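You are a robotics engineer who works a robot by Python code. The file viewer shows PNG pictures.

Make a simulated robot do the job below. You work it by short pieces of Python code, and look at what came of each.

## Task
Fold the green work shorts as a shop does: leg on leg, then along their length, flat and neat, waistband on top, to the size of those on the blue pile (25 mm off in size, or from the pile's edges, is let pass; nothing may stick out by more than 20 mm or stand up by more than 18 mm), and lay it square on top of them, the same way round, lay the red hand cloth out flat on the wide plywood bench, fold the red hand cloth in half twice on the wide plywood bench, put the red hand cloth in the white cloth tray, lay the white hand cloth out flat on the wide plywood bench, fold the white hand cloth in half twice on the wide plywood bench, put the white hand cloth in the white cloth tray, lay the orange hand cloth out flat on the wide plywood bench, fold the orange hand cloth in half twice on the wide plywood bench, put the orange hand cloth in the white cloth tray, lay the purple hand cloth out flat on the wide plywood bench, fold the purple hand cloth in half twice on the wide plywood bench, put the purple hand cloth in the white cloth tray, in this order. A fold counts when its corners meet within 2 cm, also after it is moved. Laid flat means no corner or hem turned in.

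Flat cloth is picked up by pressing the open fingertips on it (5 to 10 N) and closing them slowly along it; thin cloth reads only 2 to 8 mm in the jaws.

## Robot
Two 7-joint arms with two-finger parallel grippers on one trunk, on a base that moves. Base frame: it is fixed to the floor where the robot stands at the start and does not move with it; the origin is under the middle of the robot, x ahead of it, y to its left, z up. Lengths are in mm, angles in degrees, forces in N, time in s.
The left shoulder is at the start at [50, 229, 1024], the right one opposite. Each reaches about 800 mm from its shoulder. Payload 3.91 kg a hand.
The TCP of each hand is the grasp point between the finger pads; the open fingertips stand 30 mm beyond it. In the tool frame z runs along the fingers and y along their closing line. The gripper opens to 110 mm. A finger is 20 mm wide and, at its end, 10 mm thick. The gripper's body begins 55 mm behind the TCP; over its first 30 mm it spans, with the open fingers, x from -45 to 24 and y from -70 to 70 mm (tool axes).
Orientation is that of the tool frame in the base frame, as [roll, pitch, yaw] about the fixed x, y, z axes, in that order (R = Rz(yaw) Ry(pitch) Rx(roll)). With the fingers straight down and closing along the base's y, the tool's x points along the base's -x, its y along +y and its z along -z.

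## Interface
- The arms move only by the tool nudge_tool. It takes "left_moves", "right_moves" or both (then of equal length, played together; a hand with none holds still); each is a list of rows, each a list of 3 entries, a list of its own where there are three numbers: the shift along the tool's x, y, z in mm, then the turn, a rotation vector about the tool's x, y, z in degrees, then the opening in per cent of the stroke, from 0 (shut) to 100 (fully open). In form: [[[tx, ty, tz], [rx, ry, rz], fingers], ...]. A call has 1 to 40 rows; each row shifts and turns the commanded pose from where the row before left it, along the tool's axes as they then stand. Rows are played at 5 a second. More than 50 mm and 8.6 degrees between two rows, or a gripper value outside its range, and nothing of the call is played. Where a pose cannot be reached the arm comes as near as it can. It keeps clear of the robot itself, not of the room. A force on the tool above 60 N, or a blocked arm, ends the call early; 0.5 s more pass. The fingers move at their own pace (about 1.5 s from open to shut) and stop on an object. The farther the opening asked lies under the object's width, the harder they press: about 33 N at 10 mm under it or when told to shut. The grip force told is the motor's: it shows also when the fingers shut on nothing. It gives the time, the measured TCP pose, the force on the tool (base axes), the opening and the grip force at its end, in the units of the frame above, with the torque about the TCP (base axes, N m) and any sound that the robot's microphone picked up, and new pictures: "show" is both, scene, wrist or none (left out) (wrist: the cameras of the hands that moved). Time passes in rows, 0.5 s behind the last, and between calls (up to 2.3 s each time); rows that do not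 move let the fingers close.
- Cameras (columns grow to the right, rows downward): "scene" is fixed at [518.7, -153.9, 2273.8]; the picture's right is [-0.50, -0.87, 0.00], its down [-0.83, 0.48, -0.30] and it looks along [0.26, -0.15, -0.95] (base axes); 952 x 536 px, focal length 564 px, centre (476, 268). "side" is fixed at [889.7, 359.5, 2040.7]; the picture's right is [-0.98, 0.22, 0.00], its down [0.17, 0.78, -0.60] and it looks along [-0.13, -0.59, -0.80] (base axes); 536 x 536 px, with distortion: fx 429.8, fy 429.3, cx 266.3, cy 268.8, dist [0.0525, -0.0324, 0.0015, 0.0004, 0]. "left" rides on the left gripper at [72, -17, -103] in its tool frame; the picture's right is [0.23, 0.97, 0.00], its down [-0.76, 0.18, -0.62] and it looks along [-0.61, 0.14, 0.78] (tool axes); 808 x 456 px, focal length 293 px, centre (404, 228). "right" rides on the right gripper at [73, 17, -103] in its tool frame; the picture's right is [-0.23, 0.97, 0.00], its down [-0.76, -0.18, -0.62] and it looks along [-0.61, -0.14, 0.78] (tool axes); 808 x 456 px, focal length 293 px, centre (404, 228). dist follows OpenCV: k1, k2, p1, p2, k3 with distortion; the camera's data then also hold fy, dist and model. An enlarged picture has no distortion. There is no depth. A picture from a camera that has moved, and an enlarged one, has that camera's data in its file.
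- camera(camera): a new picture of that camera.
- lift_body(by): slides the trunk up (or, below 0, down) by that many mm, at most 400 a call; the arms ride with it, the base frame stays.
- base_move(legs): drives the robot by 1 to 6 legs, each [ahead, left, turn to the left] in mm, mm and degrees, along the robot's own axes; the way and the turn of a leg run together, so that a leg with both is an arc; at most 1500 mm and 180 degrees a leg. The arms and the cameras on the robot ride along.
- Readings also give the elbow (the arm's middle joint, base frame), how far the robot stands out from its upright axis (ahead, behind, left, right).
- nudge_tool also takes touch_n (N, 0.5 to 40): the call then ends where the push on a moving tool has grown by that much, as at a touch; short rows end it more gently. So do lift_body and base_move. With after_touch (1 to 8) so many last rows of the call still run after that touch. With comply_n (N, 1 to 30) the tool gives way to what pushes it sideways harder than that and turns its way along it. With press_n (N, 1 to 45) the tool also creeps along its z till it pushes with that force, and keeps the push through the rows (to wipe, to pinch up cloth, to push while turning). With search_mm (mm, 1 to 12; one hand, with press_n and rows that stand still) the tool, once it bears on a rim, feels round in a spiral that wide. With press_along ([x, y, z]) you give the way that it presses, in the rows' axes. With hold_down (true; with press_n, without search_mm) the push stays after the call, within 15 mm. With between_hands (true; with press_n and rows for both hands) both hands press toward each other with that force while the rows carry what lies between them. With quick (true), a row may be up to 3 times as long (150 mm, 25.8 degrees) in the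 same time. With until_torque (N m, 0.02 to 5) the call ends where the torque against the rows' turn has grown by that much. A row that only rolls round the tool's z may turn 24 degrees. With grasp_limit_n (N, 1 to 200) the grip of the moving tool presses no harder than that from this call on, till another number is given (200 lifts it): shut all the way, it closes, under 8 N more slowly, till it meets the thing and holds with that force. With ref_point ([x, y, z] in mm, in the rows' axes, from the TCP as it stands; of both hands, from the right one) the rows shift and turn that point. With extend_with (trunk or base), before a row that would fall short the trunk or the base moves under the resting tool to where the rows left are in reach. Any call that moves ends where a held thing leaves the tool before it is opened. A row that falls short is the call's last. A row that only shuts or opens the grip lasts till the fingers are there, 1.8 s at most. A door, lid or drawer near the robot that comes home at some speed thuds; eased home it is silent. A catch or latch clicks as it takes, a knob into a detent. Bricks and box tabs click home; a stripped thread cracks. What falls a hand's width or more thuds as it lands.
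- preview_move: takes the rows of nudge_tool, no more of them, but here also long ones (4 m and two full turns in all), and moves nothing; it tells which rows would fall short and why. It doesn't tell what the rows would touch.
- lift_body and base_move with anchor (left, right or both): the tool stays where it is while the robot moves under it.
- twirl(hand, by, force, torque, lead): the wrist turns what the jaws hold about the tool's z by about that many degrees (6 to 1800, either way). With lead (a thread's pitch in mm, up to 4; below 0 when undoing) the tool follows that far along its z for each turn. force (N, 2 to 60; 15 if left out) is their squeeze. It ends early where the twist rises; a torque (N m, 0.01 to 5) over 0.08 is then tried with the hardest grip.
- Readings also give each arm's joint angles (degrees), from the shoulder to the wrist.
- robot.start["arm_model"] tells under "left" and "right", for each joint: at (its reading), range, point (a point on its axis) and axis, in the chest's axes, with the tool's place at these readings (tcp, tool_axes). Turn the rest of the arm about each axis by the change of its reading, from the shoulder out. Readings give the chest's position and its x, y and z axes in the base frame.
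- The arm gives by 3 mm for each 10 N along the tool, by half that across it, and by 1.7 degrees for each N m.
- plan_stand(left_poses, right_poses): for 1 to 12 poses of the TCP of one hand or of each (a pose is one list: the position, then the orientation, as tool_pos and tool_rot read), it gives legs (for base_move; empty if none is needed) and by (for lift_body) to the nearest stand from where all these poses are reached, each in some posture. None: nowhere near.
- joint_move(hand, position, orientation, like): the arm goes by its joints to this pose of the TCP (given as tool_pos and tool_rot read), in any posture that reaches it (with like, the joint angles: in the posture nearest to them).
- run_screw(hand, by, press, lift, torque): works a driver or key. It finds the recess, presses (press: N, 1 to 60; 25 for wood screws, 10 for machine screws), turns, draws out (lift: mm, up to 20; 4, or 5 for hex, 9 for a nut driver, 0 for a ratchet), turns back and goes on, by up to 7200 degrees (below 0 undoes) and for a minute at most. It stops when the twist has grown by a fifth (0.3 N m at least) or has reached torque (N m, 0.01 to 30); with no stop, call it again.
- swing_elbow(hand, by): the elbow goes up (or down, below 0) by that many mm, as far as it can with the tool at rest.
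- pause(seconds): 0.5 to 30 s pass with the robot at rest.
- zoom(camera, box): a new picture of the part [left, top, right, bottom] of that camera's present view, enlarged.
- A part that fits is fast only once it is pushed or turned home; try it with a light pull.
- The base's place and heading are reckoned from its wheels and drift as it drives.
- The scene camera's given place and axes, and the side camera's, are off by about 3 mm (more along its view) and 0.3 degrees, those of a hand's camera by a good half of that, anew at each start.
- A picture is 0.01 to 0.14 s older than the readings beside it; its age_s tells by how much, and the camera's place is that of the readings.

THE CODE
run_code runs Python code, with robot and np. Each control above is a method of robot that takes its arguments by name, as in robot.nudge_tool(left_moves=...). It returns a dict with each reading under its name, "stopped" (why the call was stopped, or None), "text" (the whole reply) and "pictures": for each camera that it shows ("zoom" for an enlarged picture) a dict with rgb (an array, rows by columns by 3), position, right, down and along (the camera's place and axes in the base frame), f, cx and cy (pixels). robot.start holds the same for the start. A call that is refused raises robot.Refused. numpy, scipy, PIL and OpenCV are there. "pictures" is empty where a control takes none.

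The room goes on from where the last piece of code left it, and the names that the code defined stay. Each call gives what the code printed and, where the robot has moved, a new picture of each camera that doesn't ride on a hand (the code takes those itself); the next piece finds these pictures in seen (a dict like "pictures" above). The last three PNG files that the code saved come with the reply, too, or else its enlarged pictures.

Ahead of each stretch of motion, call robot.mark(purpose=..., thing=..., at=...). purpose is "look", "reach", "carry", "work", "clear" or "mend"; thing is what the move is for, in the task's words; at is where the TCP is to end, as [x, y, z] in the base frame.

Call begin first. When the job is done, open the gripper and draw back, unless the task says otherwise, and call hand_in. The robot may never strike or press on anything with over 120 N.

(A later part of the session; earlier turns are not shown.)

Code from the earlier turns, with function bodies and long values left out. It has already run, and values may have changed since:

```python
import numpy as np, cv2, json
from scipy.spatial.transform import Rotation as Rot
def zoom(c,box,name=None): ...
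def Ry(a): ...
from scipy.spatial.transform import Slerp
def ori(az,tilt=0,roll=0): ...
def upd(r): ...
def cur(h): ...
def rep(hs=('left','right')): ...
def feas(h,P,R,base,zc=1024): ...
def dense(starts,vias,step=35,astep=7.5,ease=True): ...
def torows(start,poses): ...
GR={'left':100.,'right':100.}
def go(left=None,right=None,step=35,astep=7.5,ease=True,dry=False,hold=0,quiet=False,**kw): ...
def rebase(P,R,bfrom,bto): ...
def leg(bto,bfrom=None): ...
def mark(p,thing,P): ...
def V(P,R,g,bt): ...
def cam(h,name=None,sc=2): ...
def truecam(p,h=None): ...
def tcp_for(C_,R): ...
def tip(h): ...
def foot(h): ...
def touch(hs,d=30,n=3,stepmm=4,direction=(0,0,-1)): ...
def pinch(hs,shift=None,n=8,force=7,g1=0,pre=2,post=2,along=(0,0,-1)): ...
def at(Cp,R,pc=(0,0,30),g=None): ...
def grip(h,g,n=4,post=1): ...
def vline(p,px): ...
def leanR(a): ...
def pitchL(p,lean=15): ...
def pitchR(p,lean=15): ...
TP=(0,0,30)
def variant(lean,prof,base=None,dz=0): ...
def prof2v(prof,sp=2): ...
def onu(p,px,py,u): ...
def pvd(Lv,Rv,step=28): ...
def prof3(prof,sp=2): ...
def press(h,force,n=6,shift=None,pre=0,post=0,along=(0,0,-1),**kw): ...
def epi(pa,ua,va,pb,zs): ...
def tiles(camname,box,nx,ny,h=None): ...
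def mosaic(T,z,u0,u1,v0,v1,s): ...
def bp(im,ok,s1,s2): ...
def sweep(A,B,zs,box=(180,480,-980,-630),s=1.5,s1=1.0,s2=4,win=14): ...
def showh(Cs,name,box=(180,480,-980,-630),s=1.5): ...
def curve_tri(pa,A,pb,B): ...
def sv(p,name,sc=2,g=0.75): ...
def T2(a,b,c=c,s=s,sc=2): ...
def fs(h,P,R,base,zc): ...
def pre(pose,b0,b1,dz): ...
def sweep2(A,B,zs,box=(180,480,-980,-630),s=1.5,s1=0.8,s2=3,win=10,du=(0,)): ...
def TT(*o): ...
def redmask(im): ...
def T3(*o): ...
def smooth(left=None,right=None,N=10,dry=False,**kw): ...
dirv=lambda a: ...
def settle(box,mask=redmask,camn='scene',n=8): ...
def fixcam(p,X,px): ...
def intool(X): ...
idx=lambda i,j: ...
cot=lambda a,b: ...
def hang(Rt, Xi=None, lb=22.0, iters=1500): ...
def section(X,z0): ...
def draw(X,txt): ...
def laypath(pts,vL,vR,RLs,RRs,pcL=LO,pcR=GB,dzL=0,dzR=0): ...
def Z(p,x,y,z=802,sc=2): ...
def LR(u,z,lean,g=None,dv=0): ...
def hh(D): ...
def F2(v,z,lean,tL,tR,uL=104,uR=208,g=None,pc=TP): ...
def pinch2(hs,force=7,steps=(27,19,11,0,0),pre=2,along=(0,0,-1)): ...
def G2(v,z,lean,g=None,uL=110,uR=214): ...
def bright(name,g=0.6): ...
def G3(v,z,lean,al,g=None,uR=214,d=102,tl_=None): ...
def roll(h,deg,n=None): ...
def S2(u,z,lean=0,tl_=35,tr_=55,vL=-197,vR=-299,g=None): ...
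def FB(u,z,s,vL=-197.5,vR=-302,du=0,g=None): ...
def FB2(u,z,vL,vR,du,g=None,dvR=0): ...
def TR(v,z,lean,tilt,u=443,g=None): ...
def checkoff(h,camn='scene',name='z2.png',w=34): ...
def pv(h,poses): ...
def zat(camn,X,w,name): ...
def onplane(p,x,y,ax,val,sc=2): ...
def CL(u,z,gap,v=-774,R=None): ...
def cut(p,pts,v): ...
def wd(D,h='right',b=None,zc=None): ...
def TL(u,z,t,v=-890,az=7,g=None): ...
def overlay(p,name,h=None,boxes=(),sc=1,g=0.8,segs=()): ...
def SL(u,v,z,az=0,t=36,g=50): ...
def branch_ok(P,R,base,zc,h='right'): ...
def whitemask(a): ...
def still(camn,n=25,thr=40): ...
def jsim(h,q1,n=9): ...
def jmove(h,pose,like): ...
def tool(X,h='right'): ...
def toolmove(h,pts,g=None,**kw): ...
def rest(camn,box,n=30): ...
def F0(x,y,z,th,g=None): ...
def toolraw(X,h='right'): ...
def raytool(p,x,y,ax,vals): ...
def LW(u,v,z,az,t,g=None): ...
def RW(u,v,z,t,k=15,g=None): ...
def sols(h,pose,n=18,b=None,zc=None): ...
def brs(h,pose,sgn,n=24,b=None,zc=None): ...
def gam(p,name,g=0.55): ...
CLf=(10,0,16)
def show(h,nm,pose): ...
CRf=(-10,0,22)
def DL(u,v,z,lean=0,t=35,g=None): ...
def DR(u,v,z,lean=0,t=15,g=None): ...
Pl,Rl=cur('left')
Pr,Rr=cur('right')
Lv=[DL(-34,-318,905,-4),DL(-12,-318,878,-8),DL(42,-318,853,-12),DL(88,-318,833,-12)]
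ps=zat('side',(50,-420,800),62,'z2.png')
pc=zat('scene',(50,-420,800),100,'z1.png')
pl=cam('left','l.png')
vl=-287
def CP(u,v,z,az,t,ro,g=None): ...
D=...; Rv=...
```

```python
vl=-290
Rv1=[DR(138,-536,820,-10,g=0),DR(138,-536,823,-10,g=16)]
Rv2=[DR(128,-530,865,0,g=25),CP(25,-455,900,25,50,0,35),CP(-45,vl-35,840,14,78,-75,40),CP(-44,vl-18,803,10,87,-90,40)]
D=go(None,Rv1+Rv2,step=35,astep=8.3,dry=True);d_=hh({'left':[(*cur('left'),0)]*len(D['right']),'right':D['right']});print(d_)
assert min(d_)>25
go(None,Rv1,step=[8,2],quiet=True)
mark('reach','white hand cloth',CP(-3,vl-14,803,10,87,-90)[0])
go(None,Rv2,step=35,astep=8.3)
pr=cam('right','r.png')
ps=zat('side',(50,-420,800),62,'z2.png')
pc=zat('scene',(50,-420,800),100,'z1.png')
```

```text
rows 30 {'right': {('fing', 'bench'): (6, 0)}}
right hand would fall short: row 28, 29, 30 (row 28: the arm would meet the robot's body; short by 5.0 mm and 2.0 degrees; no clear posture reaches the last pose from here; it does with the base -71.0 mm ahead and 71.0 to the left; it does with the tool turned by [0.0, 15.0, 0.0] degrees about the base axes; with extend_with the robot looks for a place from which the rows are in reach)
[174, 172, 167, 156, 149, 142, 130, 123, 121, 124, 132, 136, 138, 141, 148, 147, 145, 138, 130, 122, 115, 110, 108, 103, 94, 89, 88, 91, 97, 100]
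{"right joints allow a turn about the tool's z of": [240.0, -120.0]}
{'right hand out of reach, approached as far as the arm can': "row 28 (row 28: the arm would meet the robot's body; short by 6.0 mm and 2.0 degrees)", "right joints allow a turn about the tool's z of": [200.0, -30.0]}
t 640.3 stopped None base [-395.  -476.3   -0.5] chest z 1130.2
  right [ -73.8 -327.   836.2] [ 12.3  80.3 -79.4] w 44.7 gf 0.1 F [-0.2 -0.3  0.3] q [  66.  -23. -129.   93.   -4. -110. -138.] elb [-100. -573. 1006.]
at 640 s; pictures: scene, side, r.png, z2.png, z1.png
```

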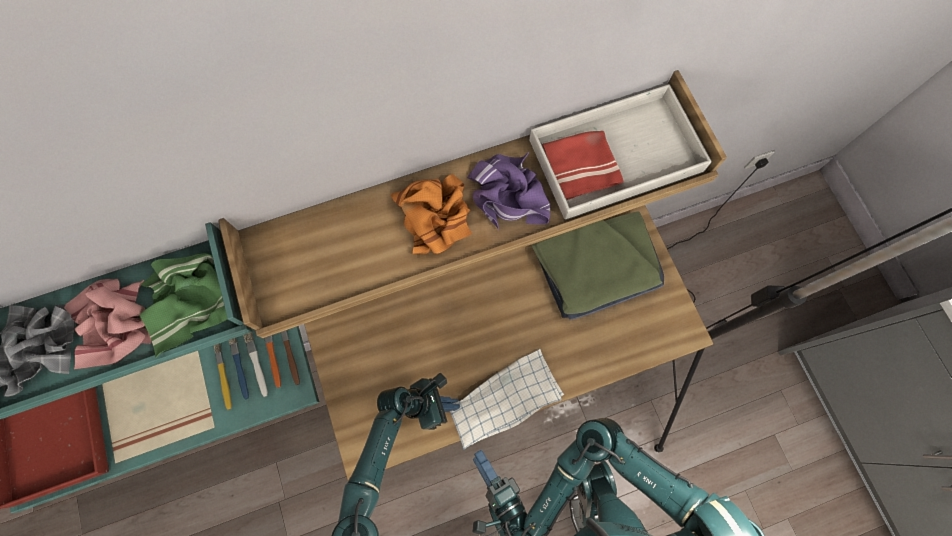

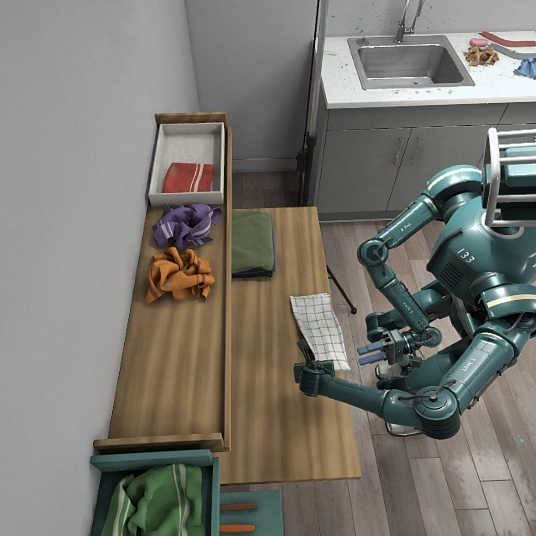

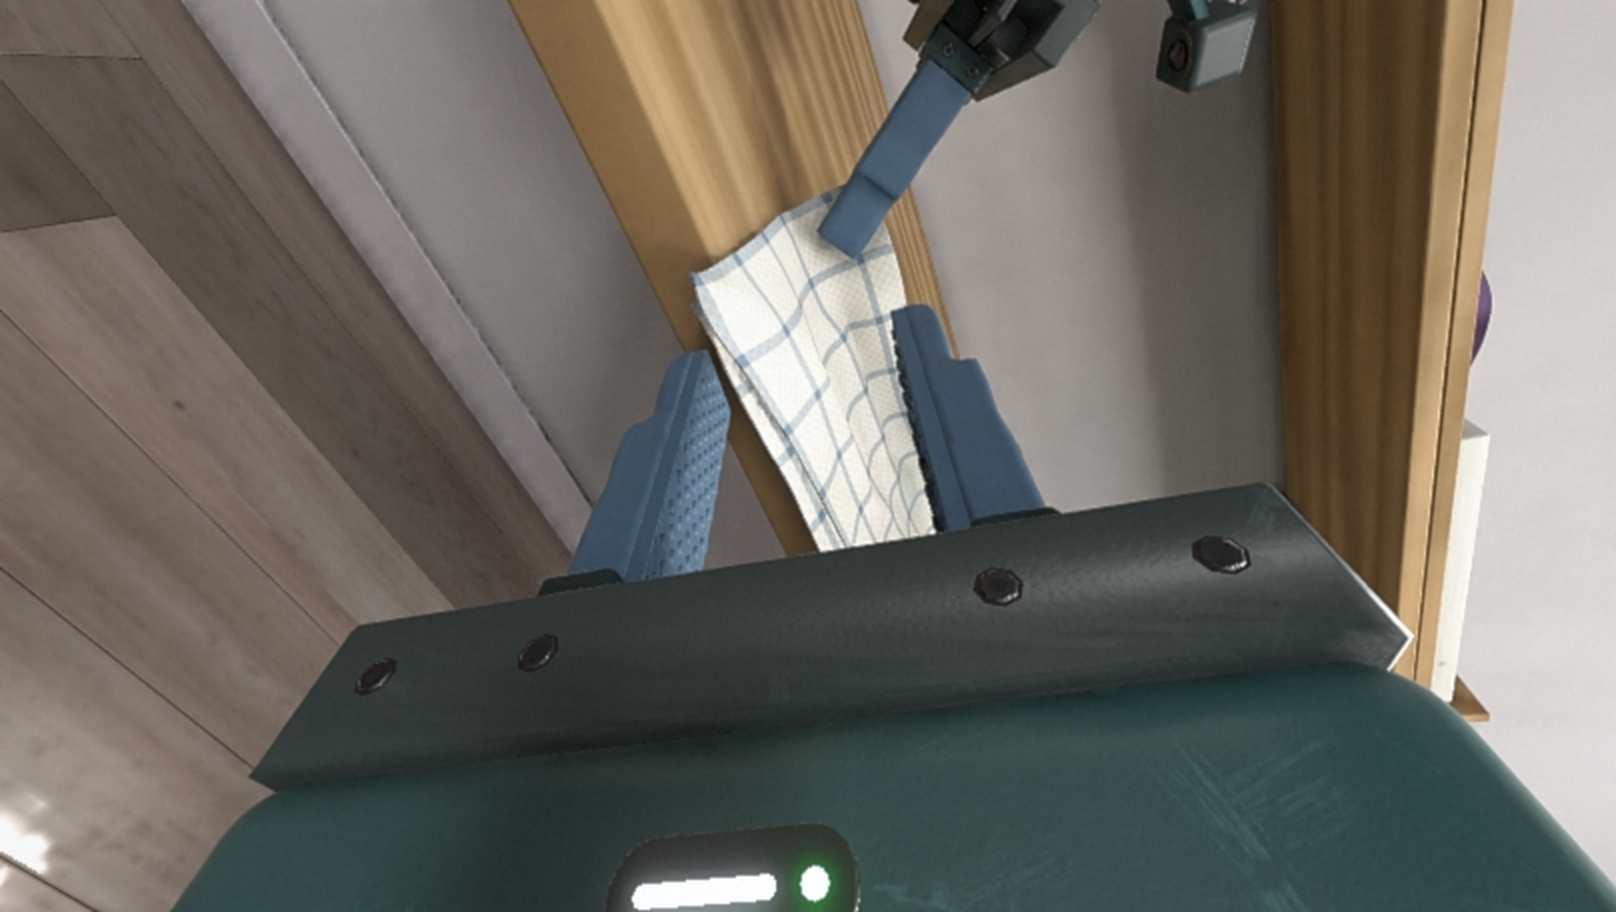

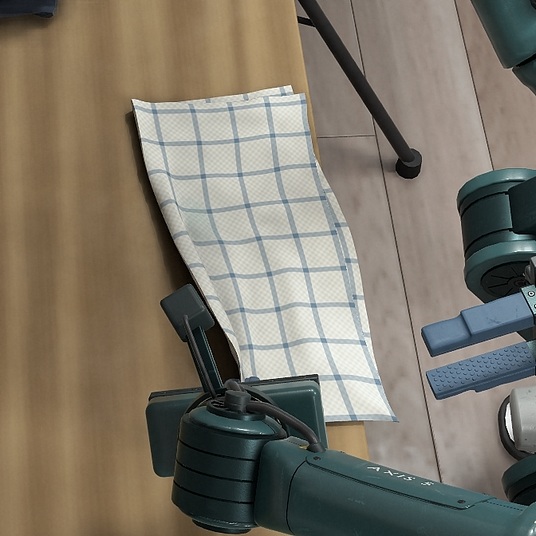

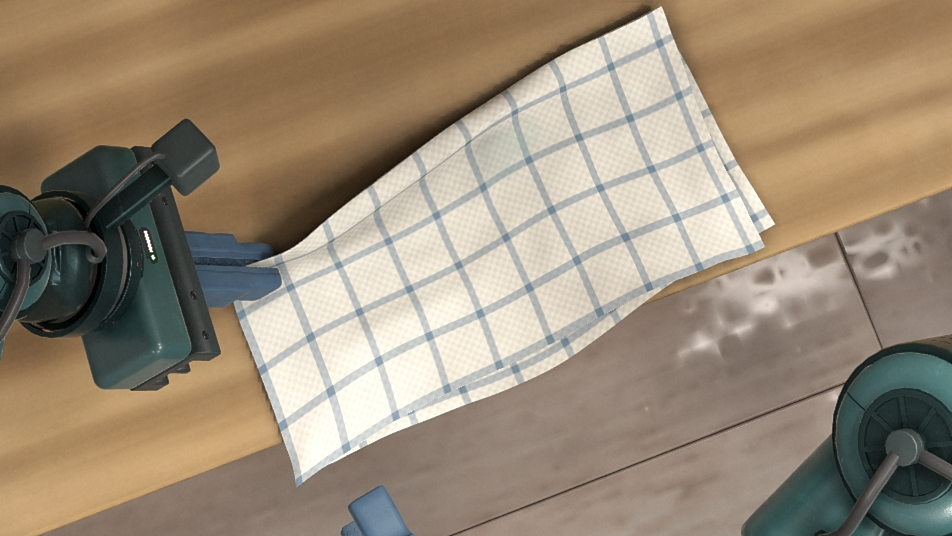

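```python
pz=zoom('right',[300,105,420,205],'z1.png')
prt=truecam(pr,'right')
print('top',T3((prt,692,273,2),(pc,297,487,1)),T3((prt,692,273,2),(ps,399,421,1)))
print('edge',Z(prt,612,100,800),Z(prt,660,190,800),'tip',tip('right'))
for u in (-24,-20,-16,-12): print(onplane(prt,692,273,0,u),onplane(prt,694,303,0,u))
def ok(L,R,**kw):
    import io,contextlib
    b_=io.StringIO()
    with contextlib.redirect_stdout(b_): D=go(L,R,dry=True,**kw)
    t=b_.getvalue();print(t.strip());return 'every row is in reach' in t
for az in (15,20,25):
    Rv=[CP(-38,-314,811,az,84,-86,40),CP(-3,-305,803,az,87,-90,40)]
    ok(None,Rv,step=15)
```

```text
top (array([ -22.2, -292.5,  799.4]), [0.0, 0.0]) (array([ -26.9, -293. ,  802.3]), [1.0, 1.0])
edge [ -24.1 -246.2  800. ] [ -20.2 -269.2  800. ] tip [ -44.9 -320.7  831.1]
[ -24.  -292.3  800.4] [ -24.  -300.4  796.9]
[ -20.  -292.6  798.3] [ -20.  -300.8  794.7]
[ -16.  -292.9  796.2] [ -16.  -301.3  792.5]
[ -12.  -293.2  794.1] [ -12.  -301.8  790.3]
rows 6 {'right': {('fing', 'bench'): (2, 5)}}
every row is in reach
rows 6 {'right': {('fing', 'bench'): (1, 5)}}
every row is in reach
rows 7 {'right': {('fing', 'bench'): (0, 6)}}
every row is in reach
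at 640 s; pictures: scene, side, z1.png
```

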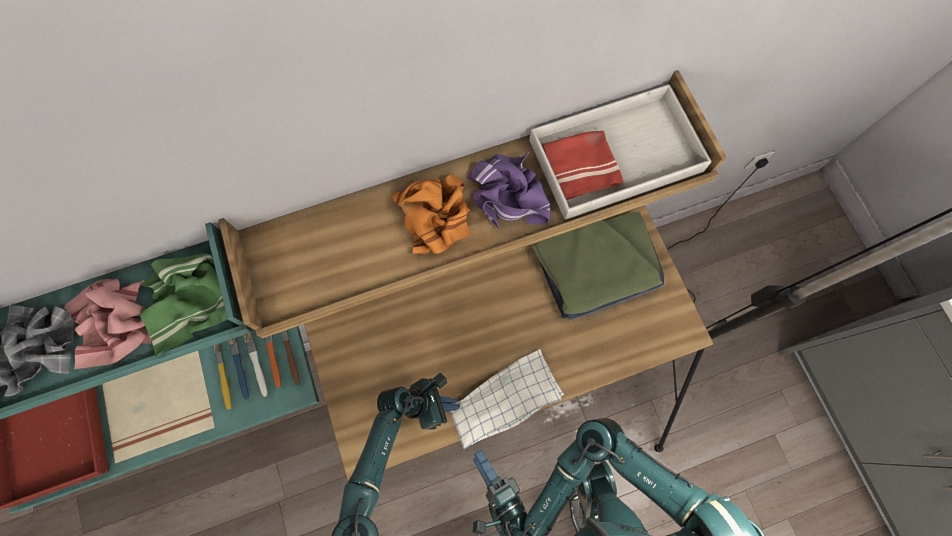

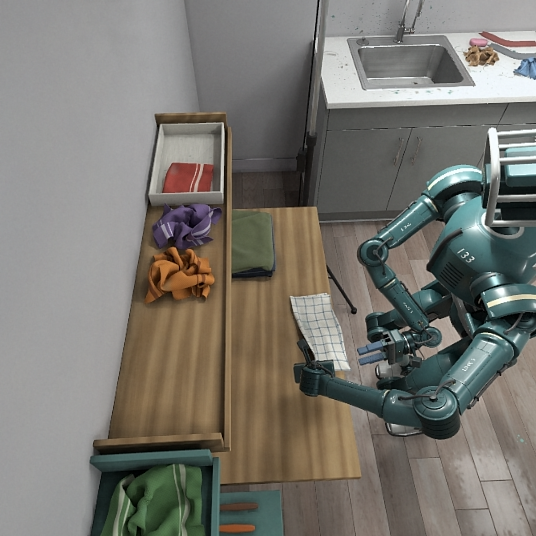

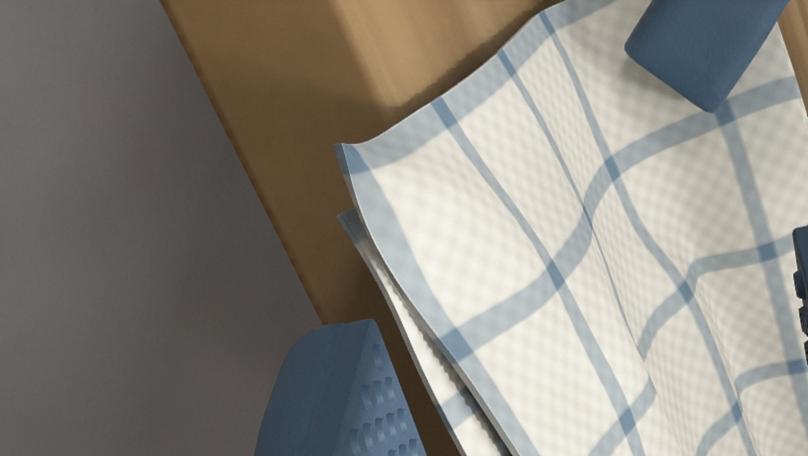

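```python
pzt=truecam(pz,'right');print('edge',Z(pzt,310,0,800,1),Z(pzt,383,108,800,1),'under',Z(pzt,160,0,775,1),Z(pzt,320,318,775,1))
Rv=[CP(-38,-317,810,15,84,-86,38),CP(-7,-310,800,15,87,-90,30)]
if ok(None,Rv,step=15):
    go(None,Rv,step=15)
pz=zoom('right',[320,115,480,215],'z1.png')
ps=zat('side',(-5,-310,800),16,'z2.png')
```

```text
edge [ -14.5 -275.6  800. ] [  -7.4 -291.2  800. ] under [  -6.6 -267.7  775. ] [  -5.3 -316.   775. ]
rows 6 {'right': {('fing', 'bench'): (5, 5)}}
every row is in reach
{"right joints allow a turn about the tool's z of": [210.0, -20.0]}
t 642.0 stopped None base [-395.  -476.3   -0.5] chest z 1129.7
  right [ -36.1 -317.3  801.3] [ 15.   87.  -90.1] w 34.3 gf 0.1 F [-0.4 -0.2  0.2] q [  57.  -19. -129.   80.  -21. -100. -151.] elb [-115. -594.  963.]
at 642 s; pictures: scene, side, z1.png, z2.png
```

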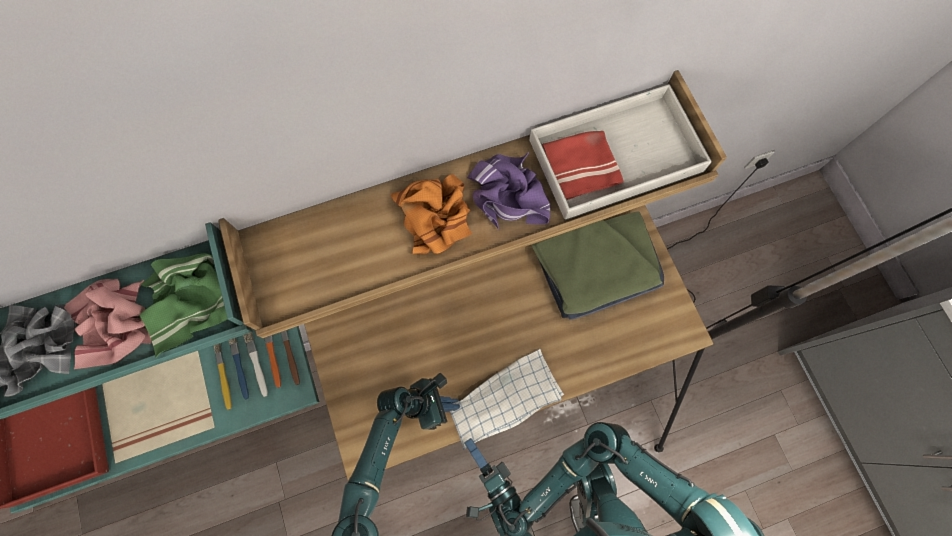

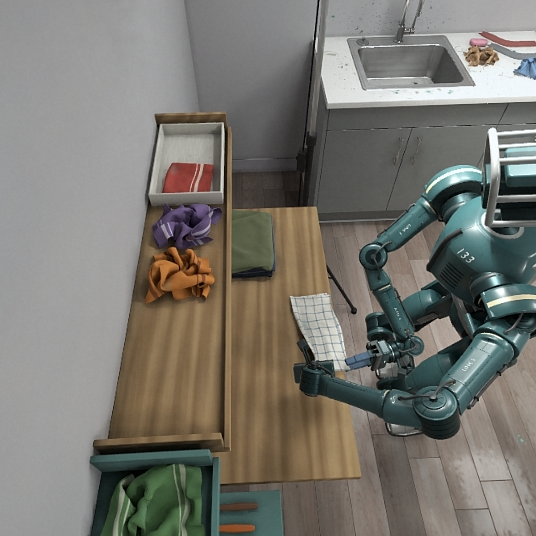

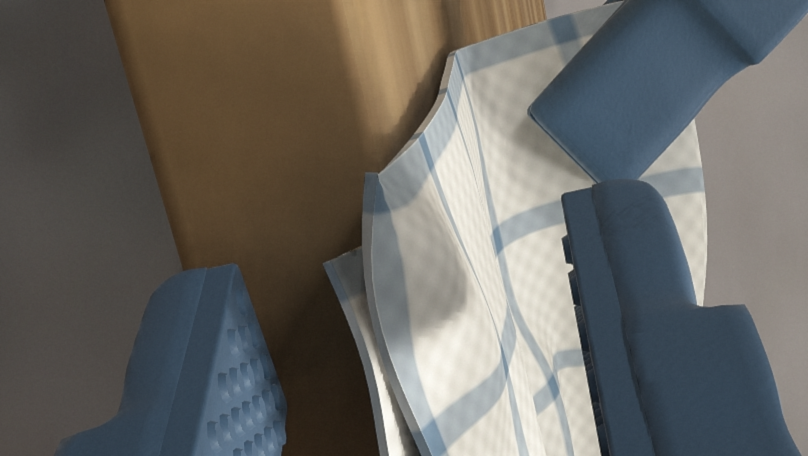

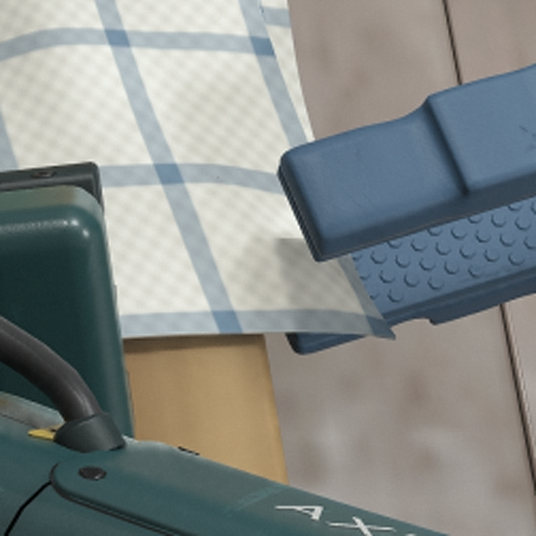

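```python
P_,R_=cur('right')
rows=[[(R_.T@[1.5,-1,1]).round(2).tolist(),[0,0,0],20],[[0,0,0],[0,0,0],0],[[0,0,0],[0,0,0],0]]
r_=upd(robot.nudge_tool(right_moves=rows));GR['right']=0;rep()
pz=zoom('right',[320,115,480,215],'z1.png')
pc=zat('scene',(50,-420,800),100,'z2.png');print(tip('right'),tip('left'))
```

```text
t 643.5 stopped None base [-395.  -476.3   -0.5] chest z 1128.6
  left [  89.4 -300.3  839.1] [-106.8   36.6  -20.6] w 2.6 gf 32.8 F [-0.4  1.2 -0.4] q [  92.   46. -119.   80.  -42.   60.  -74.] elb [-117.  -43. 1125.]
  right [ -34.2 -317.9  803.1] [ 15.   86.9 -90.1] w 2.6 gf 32.9 F [-0.1  0.2  0.5] q [  57.  -18. -128.   81.  -22.  -99. -152.] elb [-114. -599.  959.]
[  -5.2 -310.1  801.5] [  84.3 -317.4  815. ]
at 644 s; pictures: scene, side, z1.png, z2.png
```

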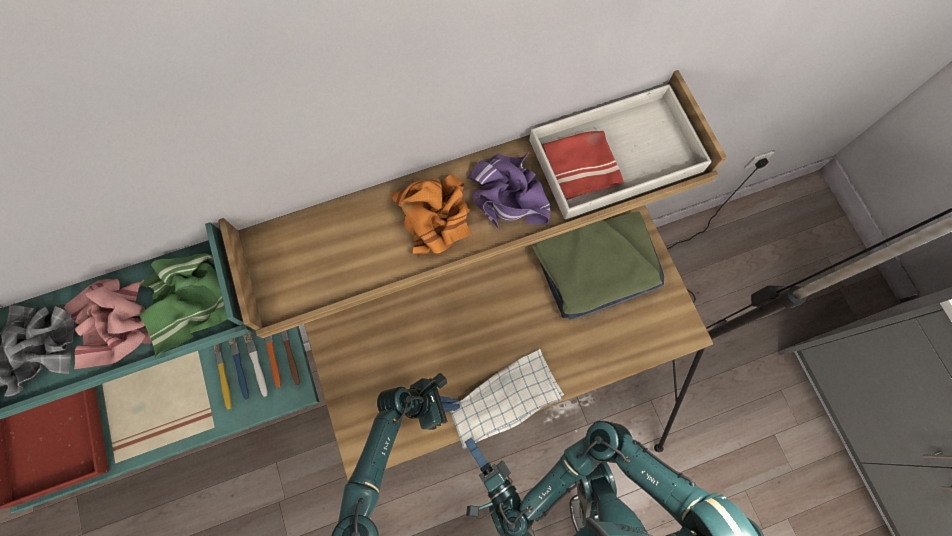

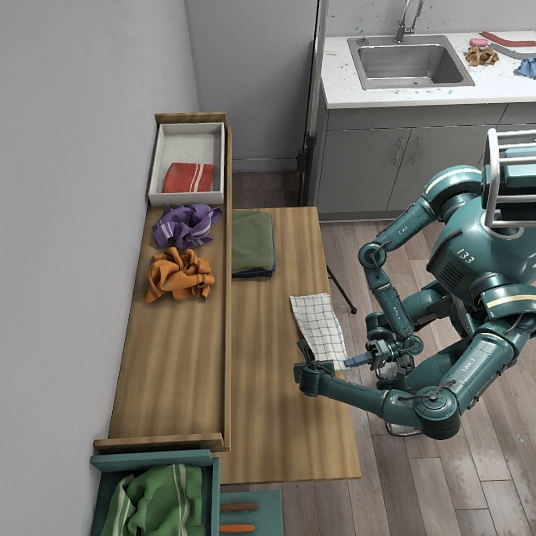

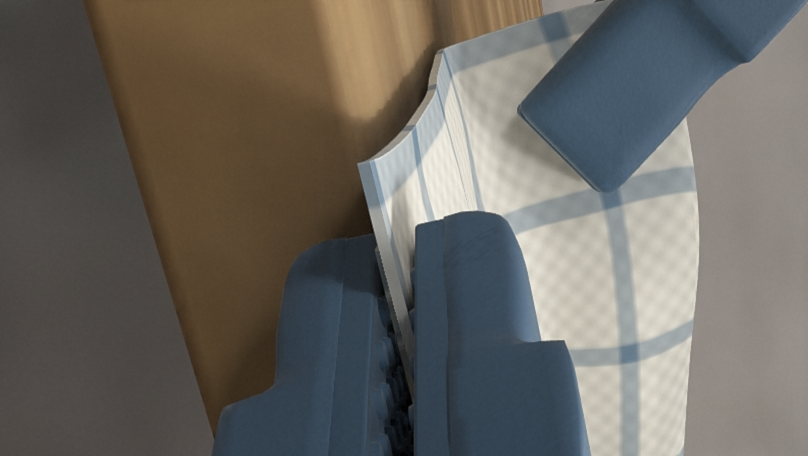

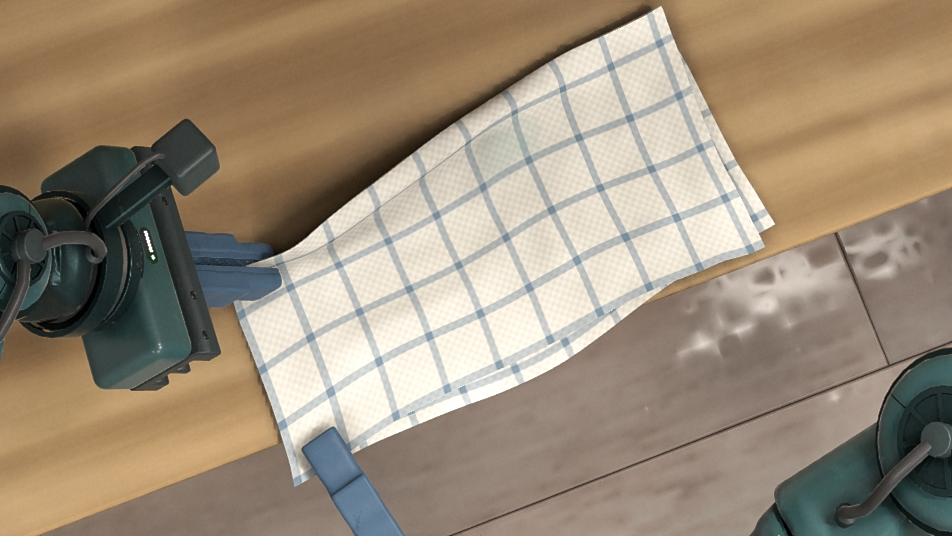

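```python
RT,RB_,Mr=Z(pc,764,246,805,1),Z(pc,775,224,802,1),Z(pc,662,7,806,1);print(RT,RB_,Mr,Z(pc,297,487,801,1))
LT=(22,0,18)
Pr,Rr=cur('right');Pl,Rl=cur('left');r0=Pr+Rr@LT;l0=tip('left');print(r0,l0)
def arc(a,b,H,ph):
    c=(1-np.cos(np.radians(ph)))/2;return a+(b-a)*c+np.array([0,0,H*np.sin(np.radians(ph))])
r1=np.array([RT[0]+3,RT[1]-10,832.]);l1=np.array([Mr[0]-15,Mr[1]-9+15,832.])
phs=[25,55,90,125,155,180];rot=[28,62,100,136,160,170];azs=[14,10,6,2,-1,-3];tl=[86,85,84,83,81,80]
Rv=[at(arc(r0,r1,108,p),ori(a,t,-90+k),LT) for p,k,a,t in zip(phs,rot,azs,tl)]
sl=Slerp([0,.5,1],Rot.from_matrix([Rl,ori(-20,0)@Ry(0),ori(42,0)]))
Lv=[at(arc(l0,l1,86,p),sl(s).as_matrix()) for p,s in zip(phs,[.12,.3,.55,.78,.93,1])]
D=go(Lv,Rv,step=25,astep=8,dry=True);print(wd(D,'left'),wd(D,'right'),hh(D))
print([int(np.linalg.norm(a[0]+a[1]@TP-b[0]-b[1]@TP)) for a,b in zip(D['left'],D['right'])],np.linalg.norm(l0-tip('right')))
```

```text
[   7.6 -568.4  805. ] [  16.3 -578.9  802. ] [ 145.  -565.1  806. ] [ -22.2 -292.5  801. ]
[ -22.5 -292.   802.1] [  84.3 -317.4  815. ]
rows 24 {'left': {('fing', 'bench'): (11, 0)}, 'right': {('fing', 'bench'): (3, 0)}}
every row is in reach
[484, 474, 464, 455, 447, 441, 438, 437, 439, 444, 452, 464, 478, 491, 500, 509, 518, 527, 537, 546, 555, 563, 569, 571] [478, 470, 461, 452, 444, 435, 424, 413, 403, 392, 380, 368, 356, 348, 340, 333, 326, 319, 314, 313, 315, 323, 338, 344] [76, 75, 76, 76, 77, 78, 79, 80, 81, 83, 85, 86, 88, 90, 92, 94, 94, 92, 90, 90, 88, 85, 86, 86]
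[90, 91, 92, 92, 93, 94, 96, 97, 98, 100, 101, 102, 103, 104, 105, 106, 106, 107, 107, 107, 107, 107, 107, 107] 90.80599324270624
at 644 s; pictures: scene, side
```

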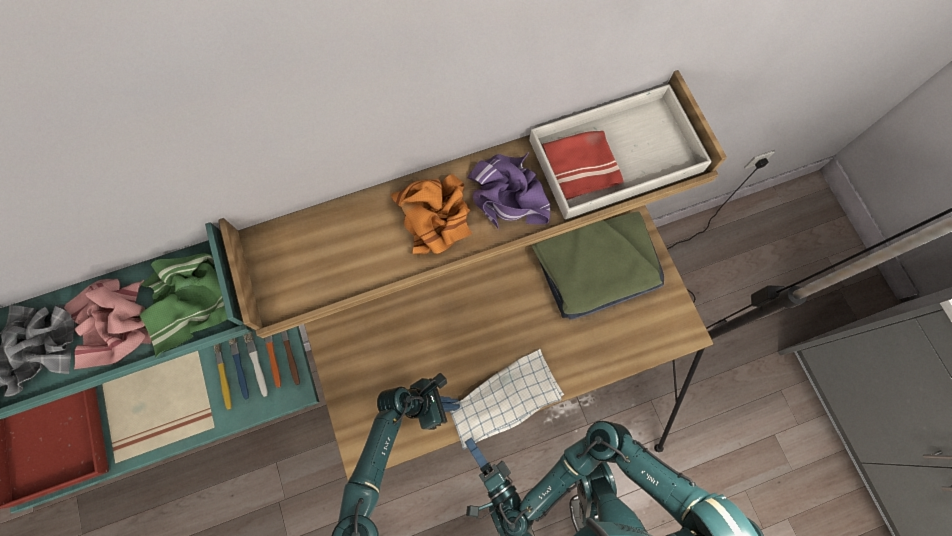

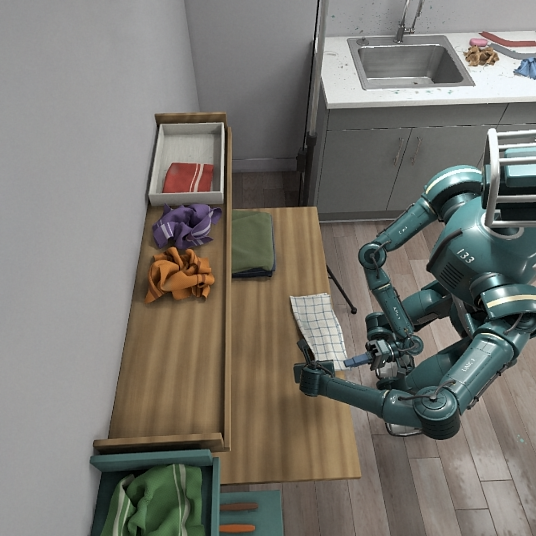

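```python
l1=np.array([Mr[0]-21,Mr[1]-9+17,830.])
Lv=[at(arc(l0,l1,86,p),sl(s).as_matrix()) for p,s in zip(phs,[.12,.3,.55,.78,.93,1])]
mark('work','white hand cloth',Rv[-1][0])
if ok(Lv,Rv,step=25,astep=8): go(Lv,Rv,step=25,astep=8)
pr=cam('right','r.png');pl=cam('left','l.png')
pc=zat('scene',(60,-500,800),70,'z2.png')
```

```text
rows 24 {'left': {('fing', 'bench'): (11, 0)}, 'right': {('fing', 'bench'): (3, 0)}}
every row is in reach
{"left joints allow a turn about the tool's z of": [270.0, -80.0], "right joints allow a turn about the tool's z of": [150.0, -200.0]}
t 648.8 stopped None base [-395.  -476.3   -0.5] chest z 1129.2
  left [ 123.4 -557.   860.7] [42.   0.2 -0. ] w 2.8 gf 32.9 F [-2.9  0.7 -0.3] q [  99.   -8. -126.   58.  -60.   65.   98.] elb [ -45. -315. 1167.]
  right [  -5.1 -556.7  830.9] [-2.9 80.3 80.4] w 2.8 gf 33.3 F [ 2.1 -0.   0.2] q [ 22.  27. -81. 117. -54. -86. -13.] elb [-242. -833.  866.]
at 649 s; pictures: scene, side, r.png, l.png, z2.png
```

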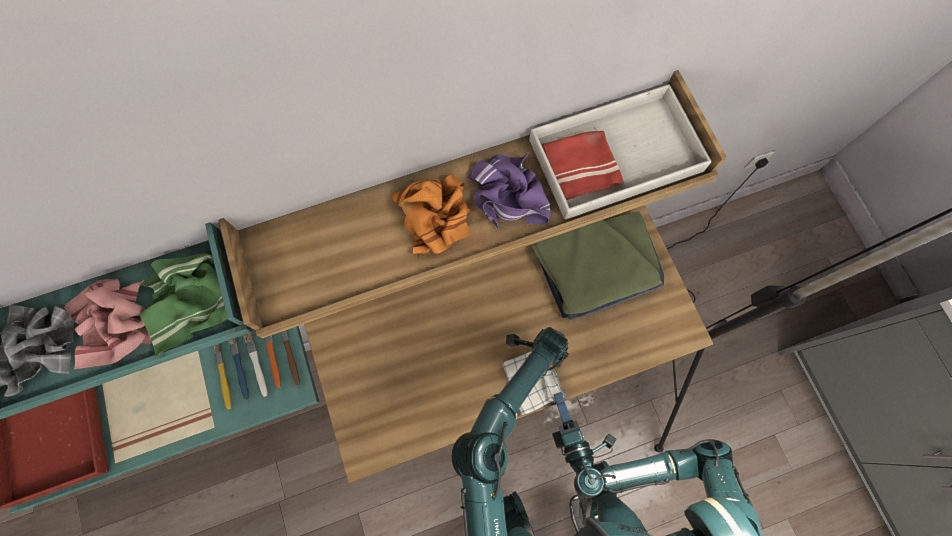

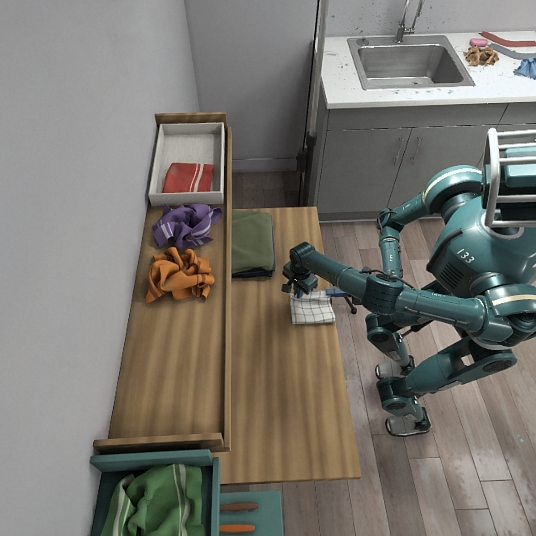

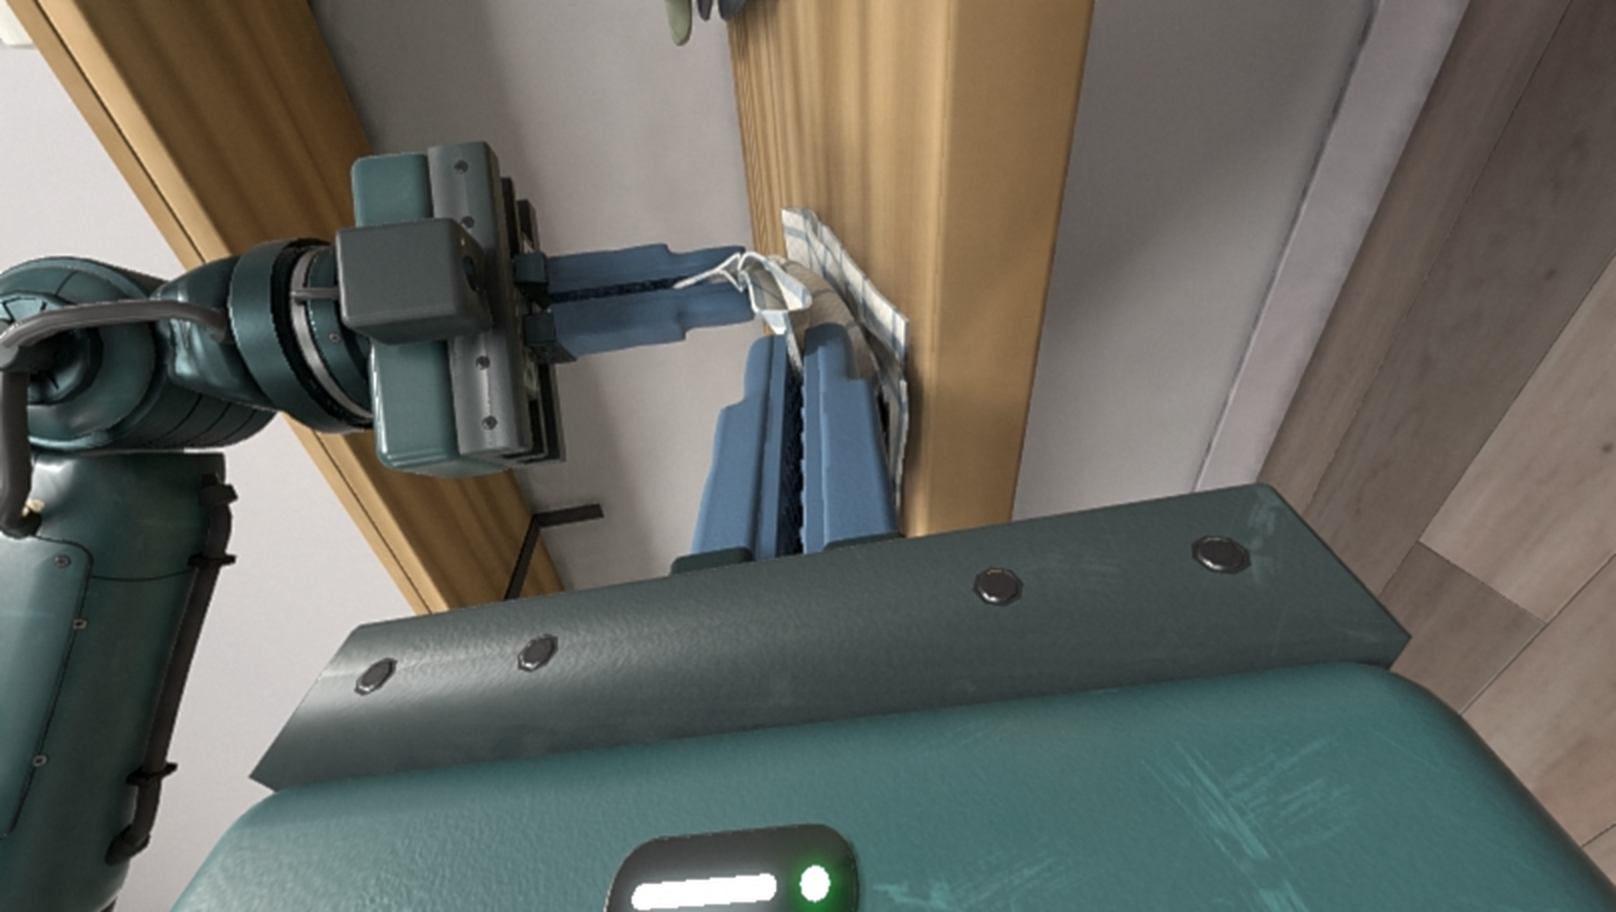

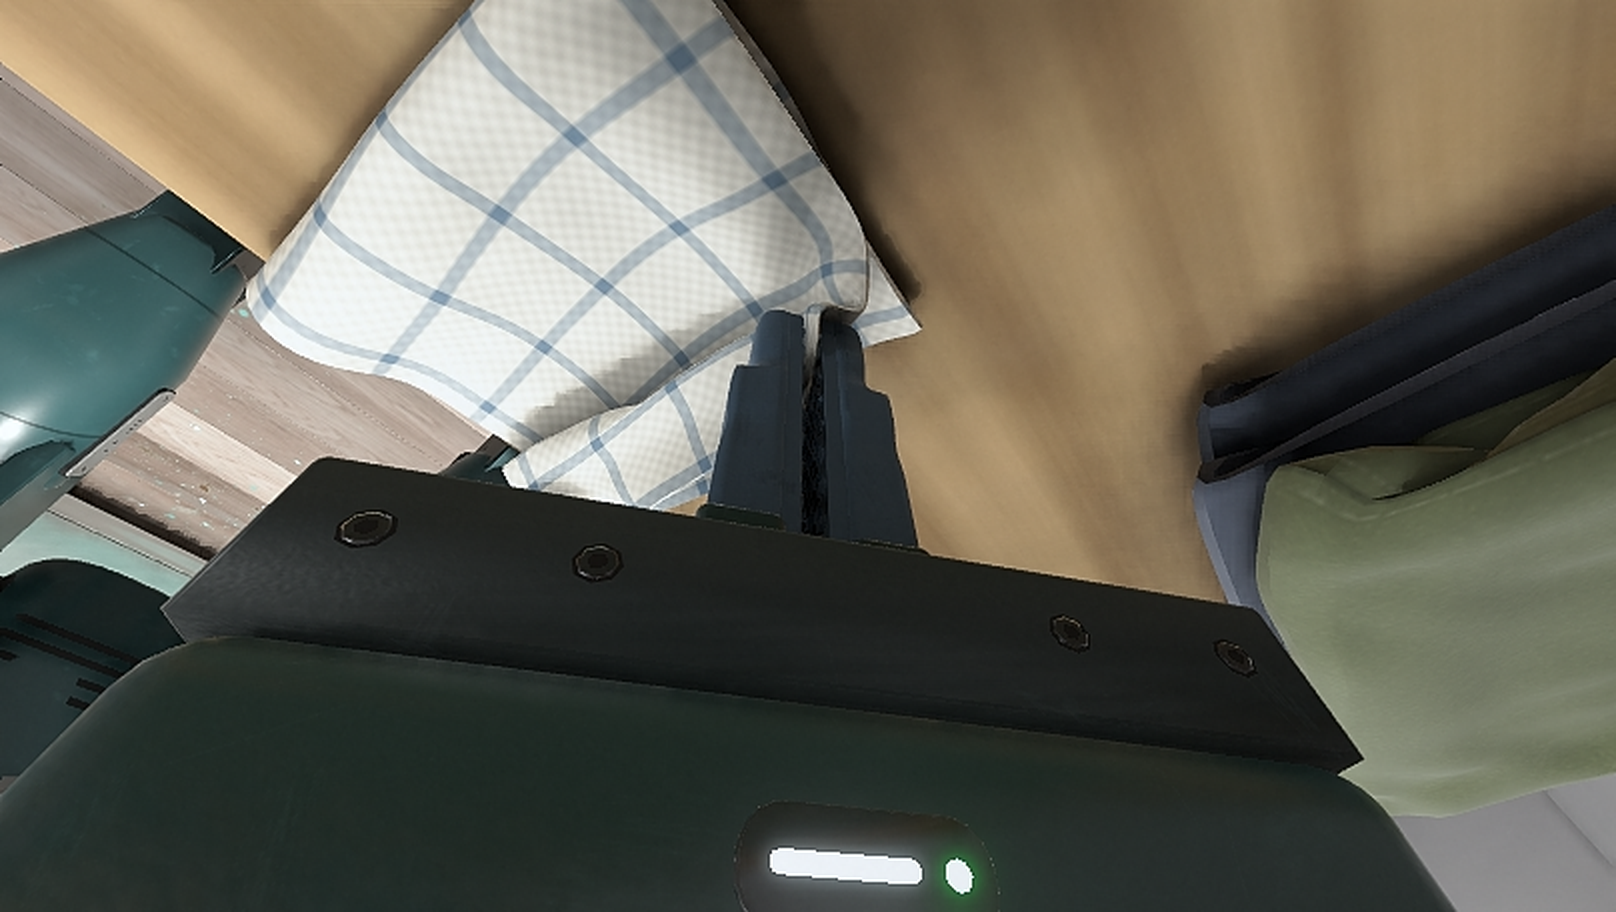

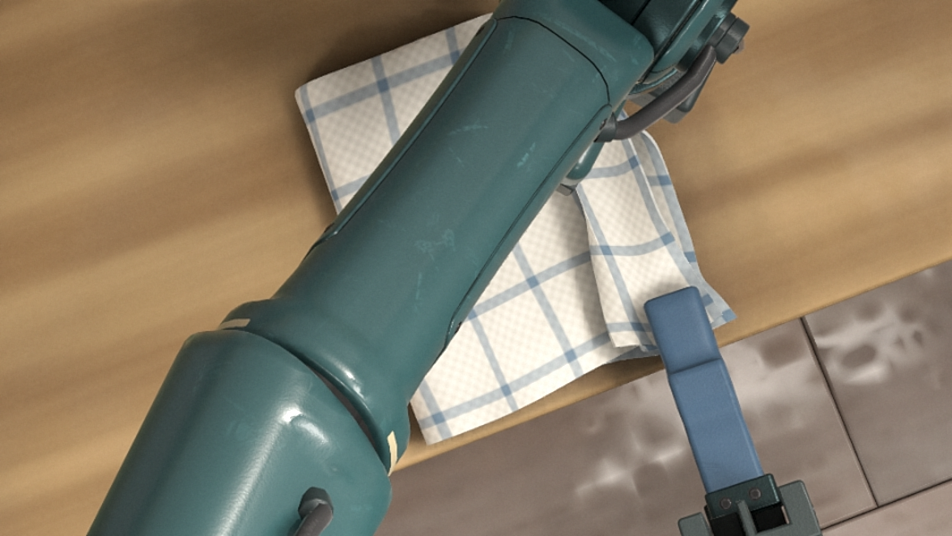

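```python
ps=zat('side',(60,-500,800),40,'z2.png')
print('fold front',Z(pc,428,443,812,1),'fold back',Z(pc,296,92,812,1),'LT',Z(pc,736,319,832,1),'crest',Z(pc,615,345,828,1),Z(pc,580,195,828,1))
prt=truecam(pr,'right');plt_=truecam(pl,'left')
print('M lower by left cam',Z(plt_,922,329,806),'RB by right cam',Z(prt,908,320,802),'RT',Z(prt,905,385,806))
Pr,Rr=cur('right');print(Pr+Rr@LT,tip('left'),tip('right'))
pz=zoom('right',[360,90,480,270],'z1.png')
```

```text
fold front [   6.4 -458.4  812. ] fold back [ 143.7 -458.5  812. ] LT [   8.3 -579.2  832. ] crest [  15.  -534.4  828. ] [  70.  -542.8  828. ]
M lower by left cam [ 148.  -579.1  806. ] RB by right cam [  18.7 -567.8  802. ] RT [   7.2 -556.4  806. ]
[  12.1 -579.3  831.5] [ 123.3 -557.   830.7] [  24.5 -558.2  825.9]
at 649 s; pictures: z2.png, z1.png
```

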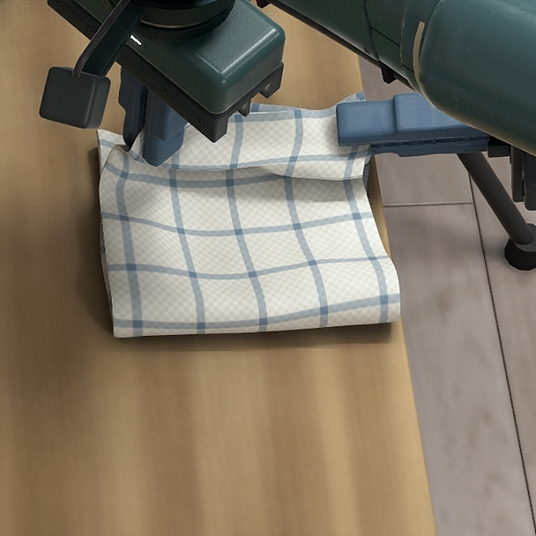

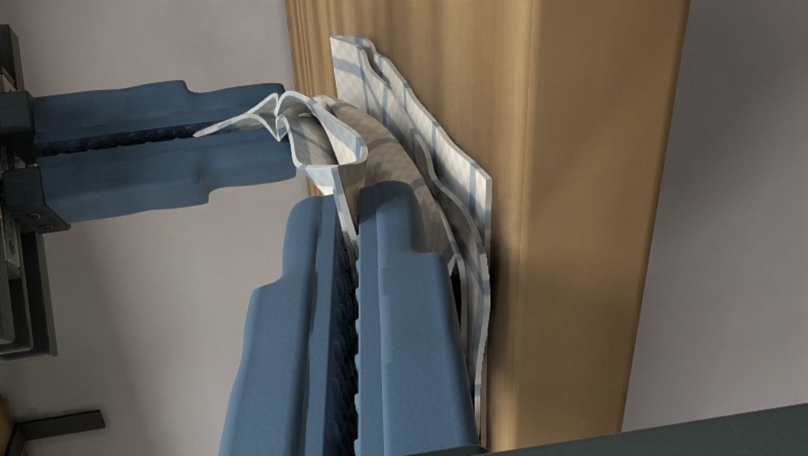

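```python
print('M by side',Z(ps,97,130,806,1))
def PR(v,z,k,u=None,az=None,t=None,g=None):
    s=(v+292)/(-579+292)
    return at((-22.5+33*s+2 if u is None else u,v,z),ori(14-17*s if az is None else az,86-6*s if t is None else t,-90+k),LT,g)
def PL(v,z,az,g=None):
    s=(v+317)/(-562+317);return at((86+35*s,v,z),ori(az,0),TP,g)
Rv=[PR(-535,900,150),PR(-455,925,122),PR(-418,905,115),PR(-470,876,135),PR(-530,846,158),PR(-579,829,170)]
Lv=[PL(-523,890,35),PL(-452,905,22),PL(-422,886,18),PL(-466,866,26),PL(-518,842,36),PL(-562,826,42)]
D=go(Lv,Rv,step=25,astep=8,dry=True);print(hh(D))
print([int(np.linalg.norm(a[0]+a[1]@TP-b[0]-b[1]@TP)) for a,b in zip(D['left'],D['right'])])
```

```text
M by side [ 139.3 -583.1  806. ]
rows 18 {'left': {}, 'right': {('fing', 'bench'): (12, 17)}}
every row is in reach
[82, 82, 82, 81, 81, 82, 83, 84, 84, 84, 84, 83, 83, 82, 81, 81, 80, 80]
[98, 98, 98, 98, 98, 98, 98, 99, 99, 99, 99, 99, 99, 98, 97, 97, 96, 96]
at 649 s; pictures: scene, side
```

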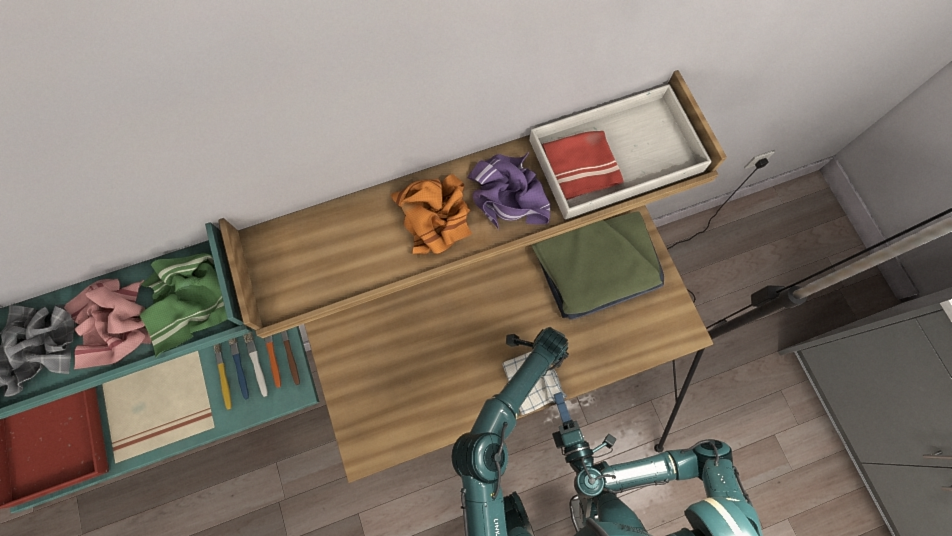

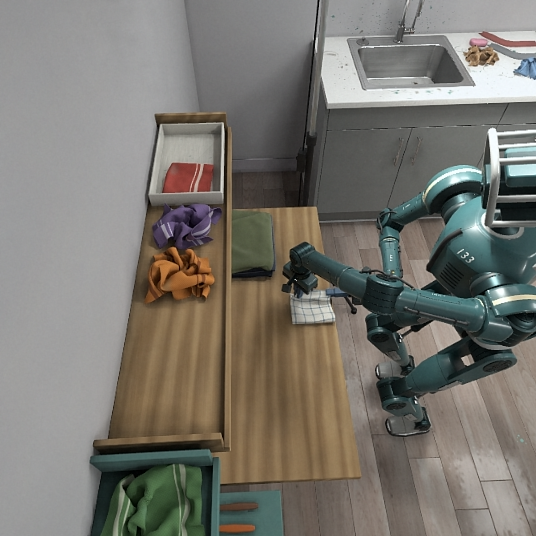

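```python
mark('mend','white hand cloth',Rv[-1][0])
go(Lv[:3],Rv[:3],step=25,astep=8)
ps=zat('side',(60,-490,810),40,'z2.png')
pc=zat('scene',(60,-500,800),70,'z1.png');pr=cam('right','r.png')
```

```text
{"left joints allow a turn about the tool's z of": [250.0, -110.0], "right joints allow a turn about the tool's z of": [120.0, -130.0]}
t 651.3 stopped None base [-395.  -476.3   -0.5] chest z 1130.3
  left [ 100.5 -421.9  915.1] [18.3  0.2  0. ] w 2.8 gf 33.3 F [-4.5  0.9 -0.8] q [ 111.   17. -125.   87.  -66.   65.   76.] elb [ -62. -177. 1226.]
  right [ -26.9 -411.   887.3] [ 6.3 83.4 24.9] w 2.8 gf 33.1 F [ 4.7 -0.6  0.6] q [ 37.   5. -95. 109. -48. -96. -73.] elb [-165. -717.  880.]
at 651 s; pictures: scene, side, z2.png, z1.png, r.png
```

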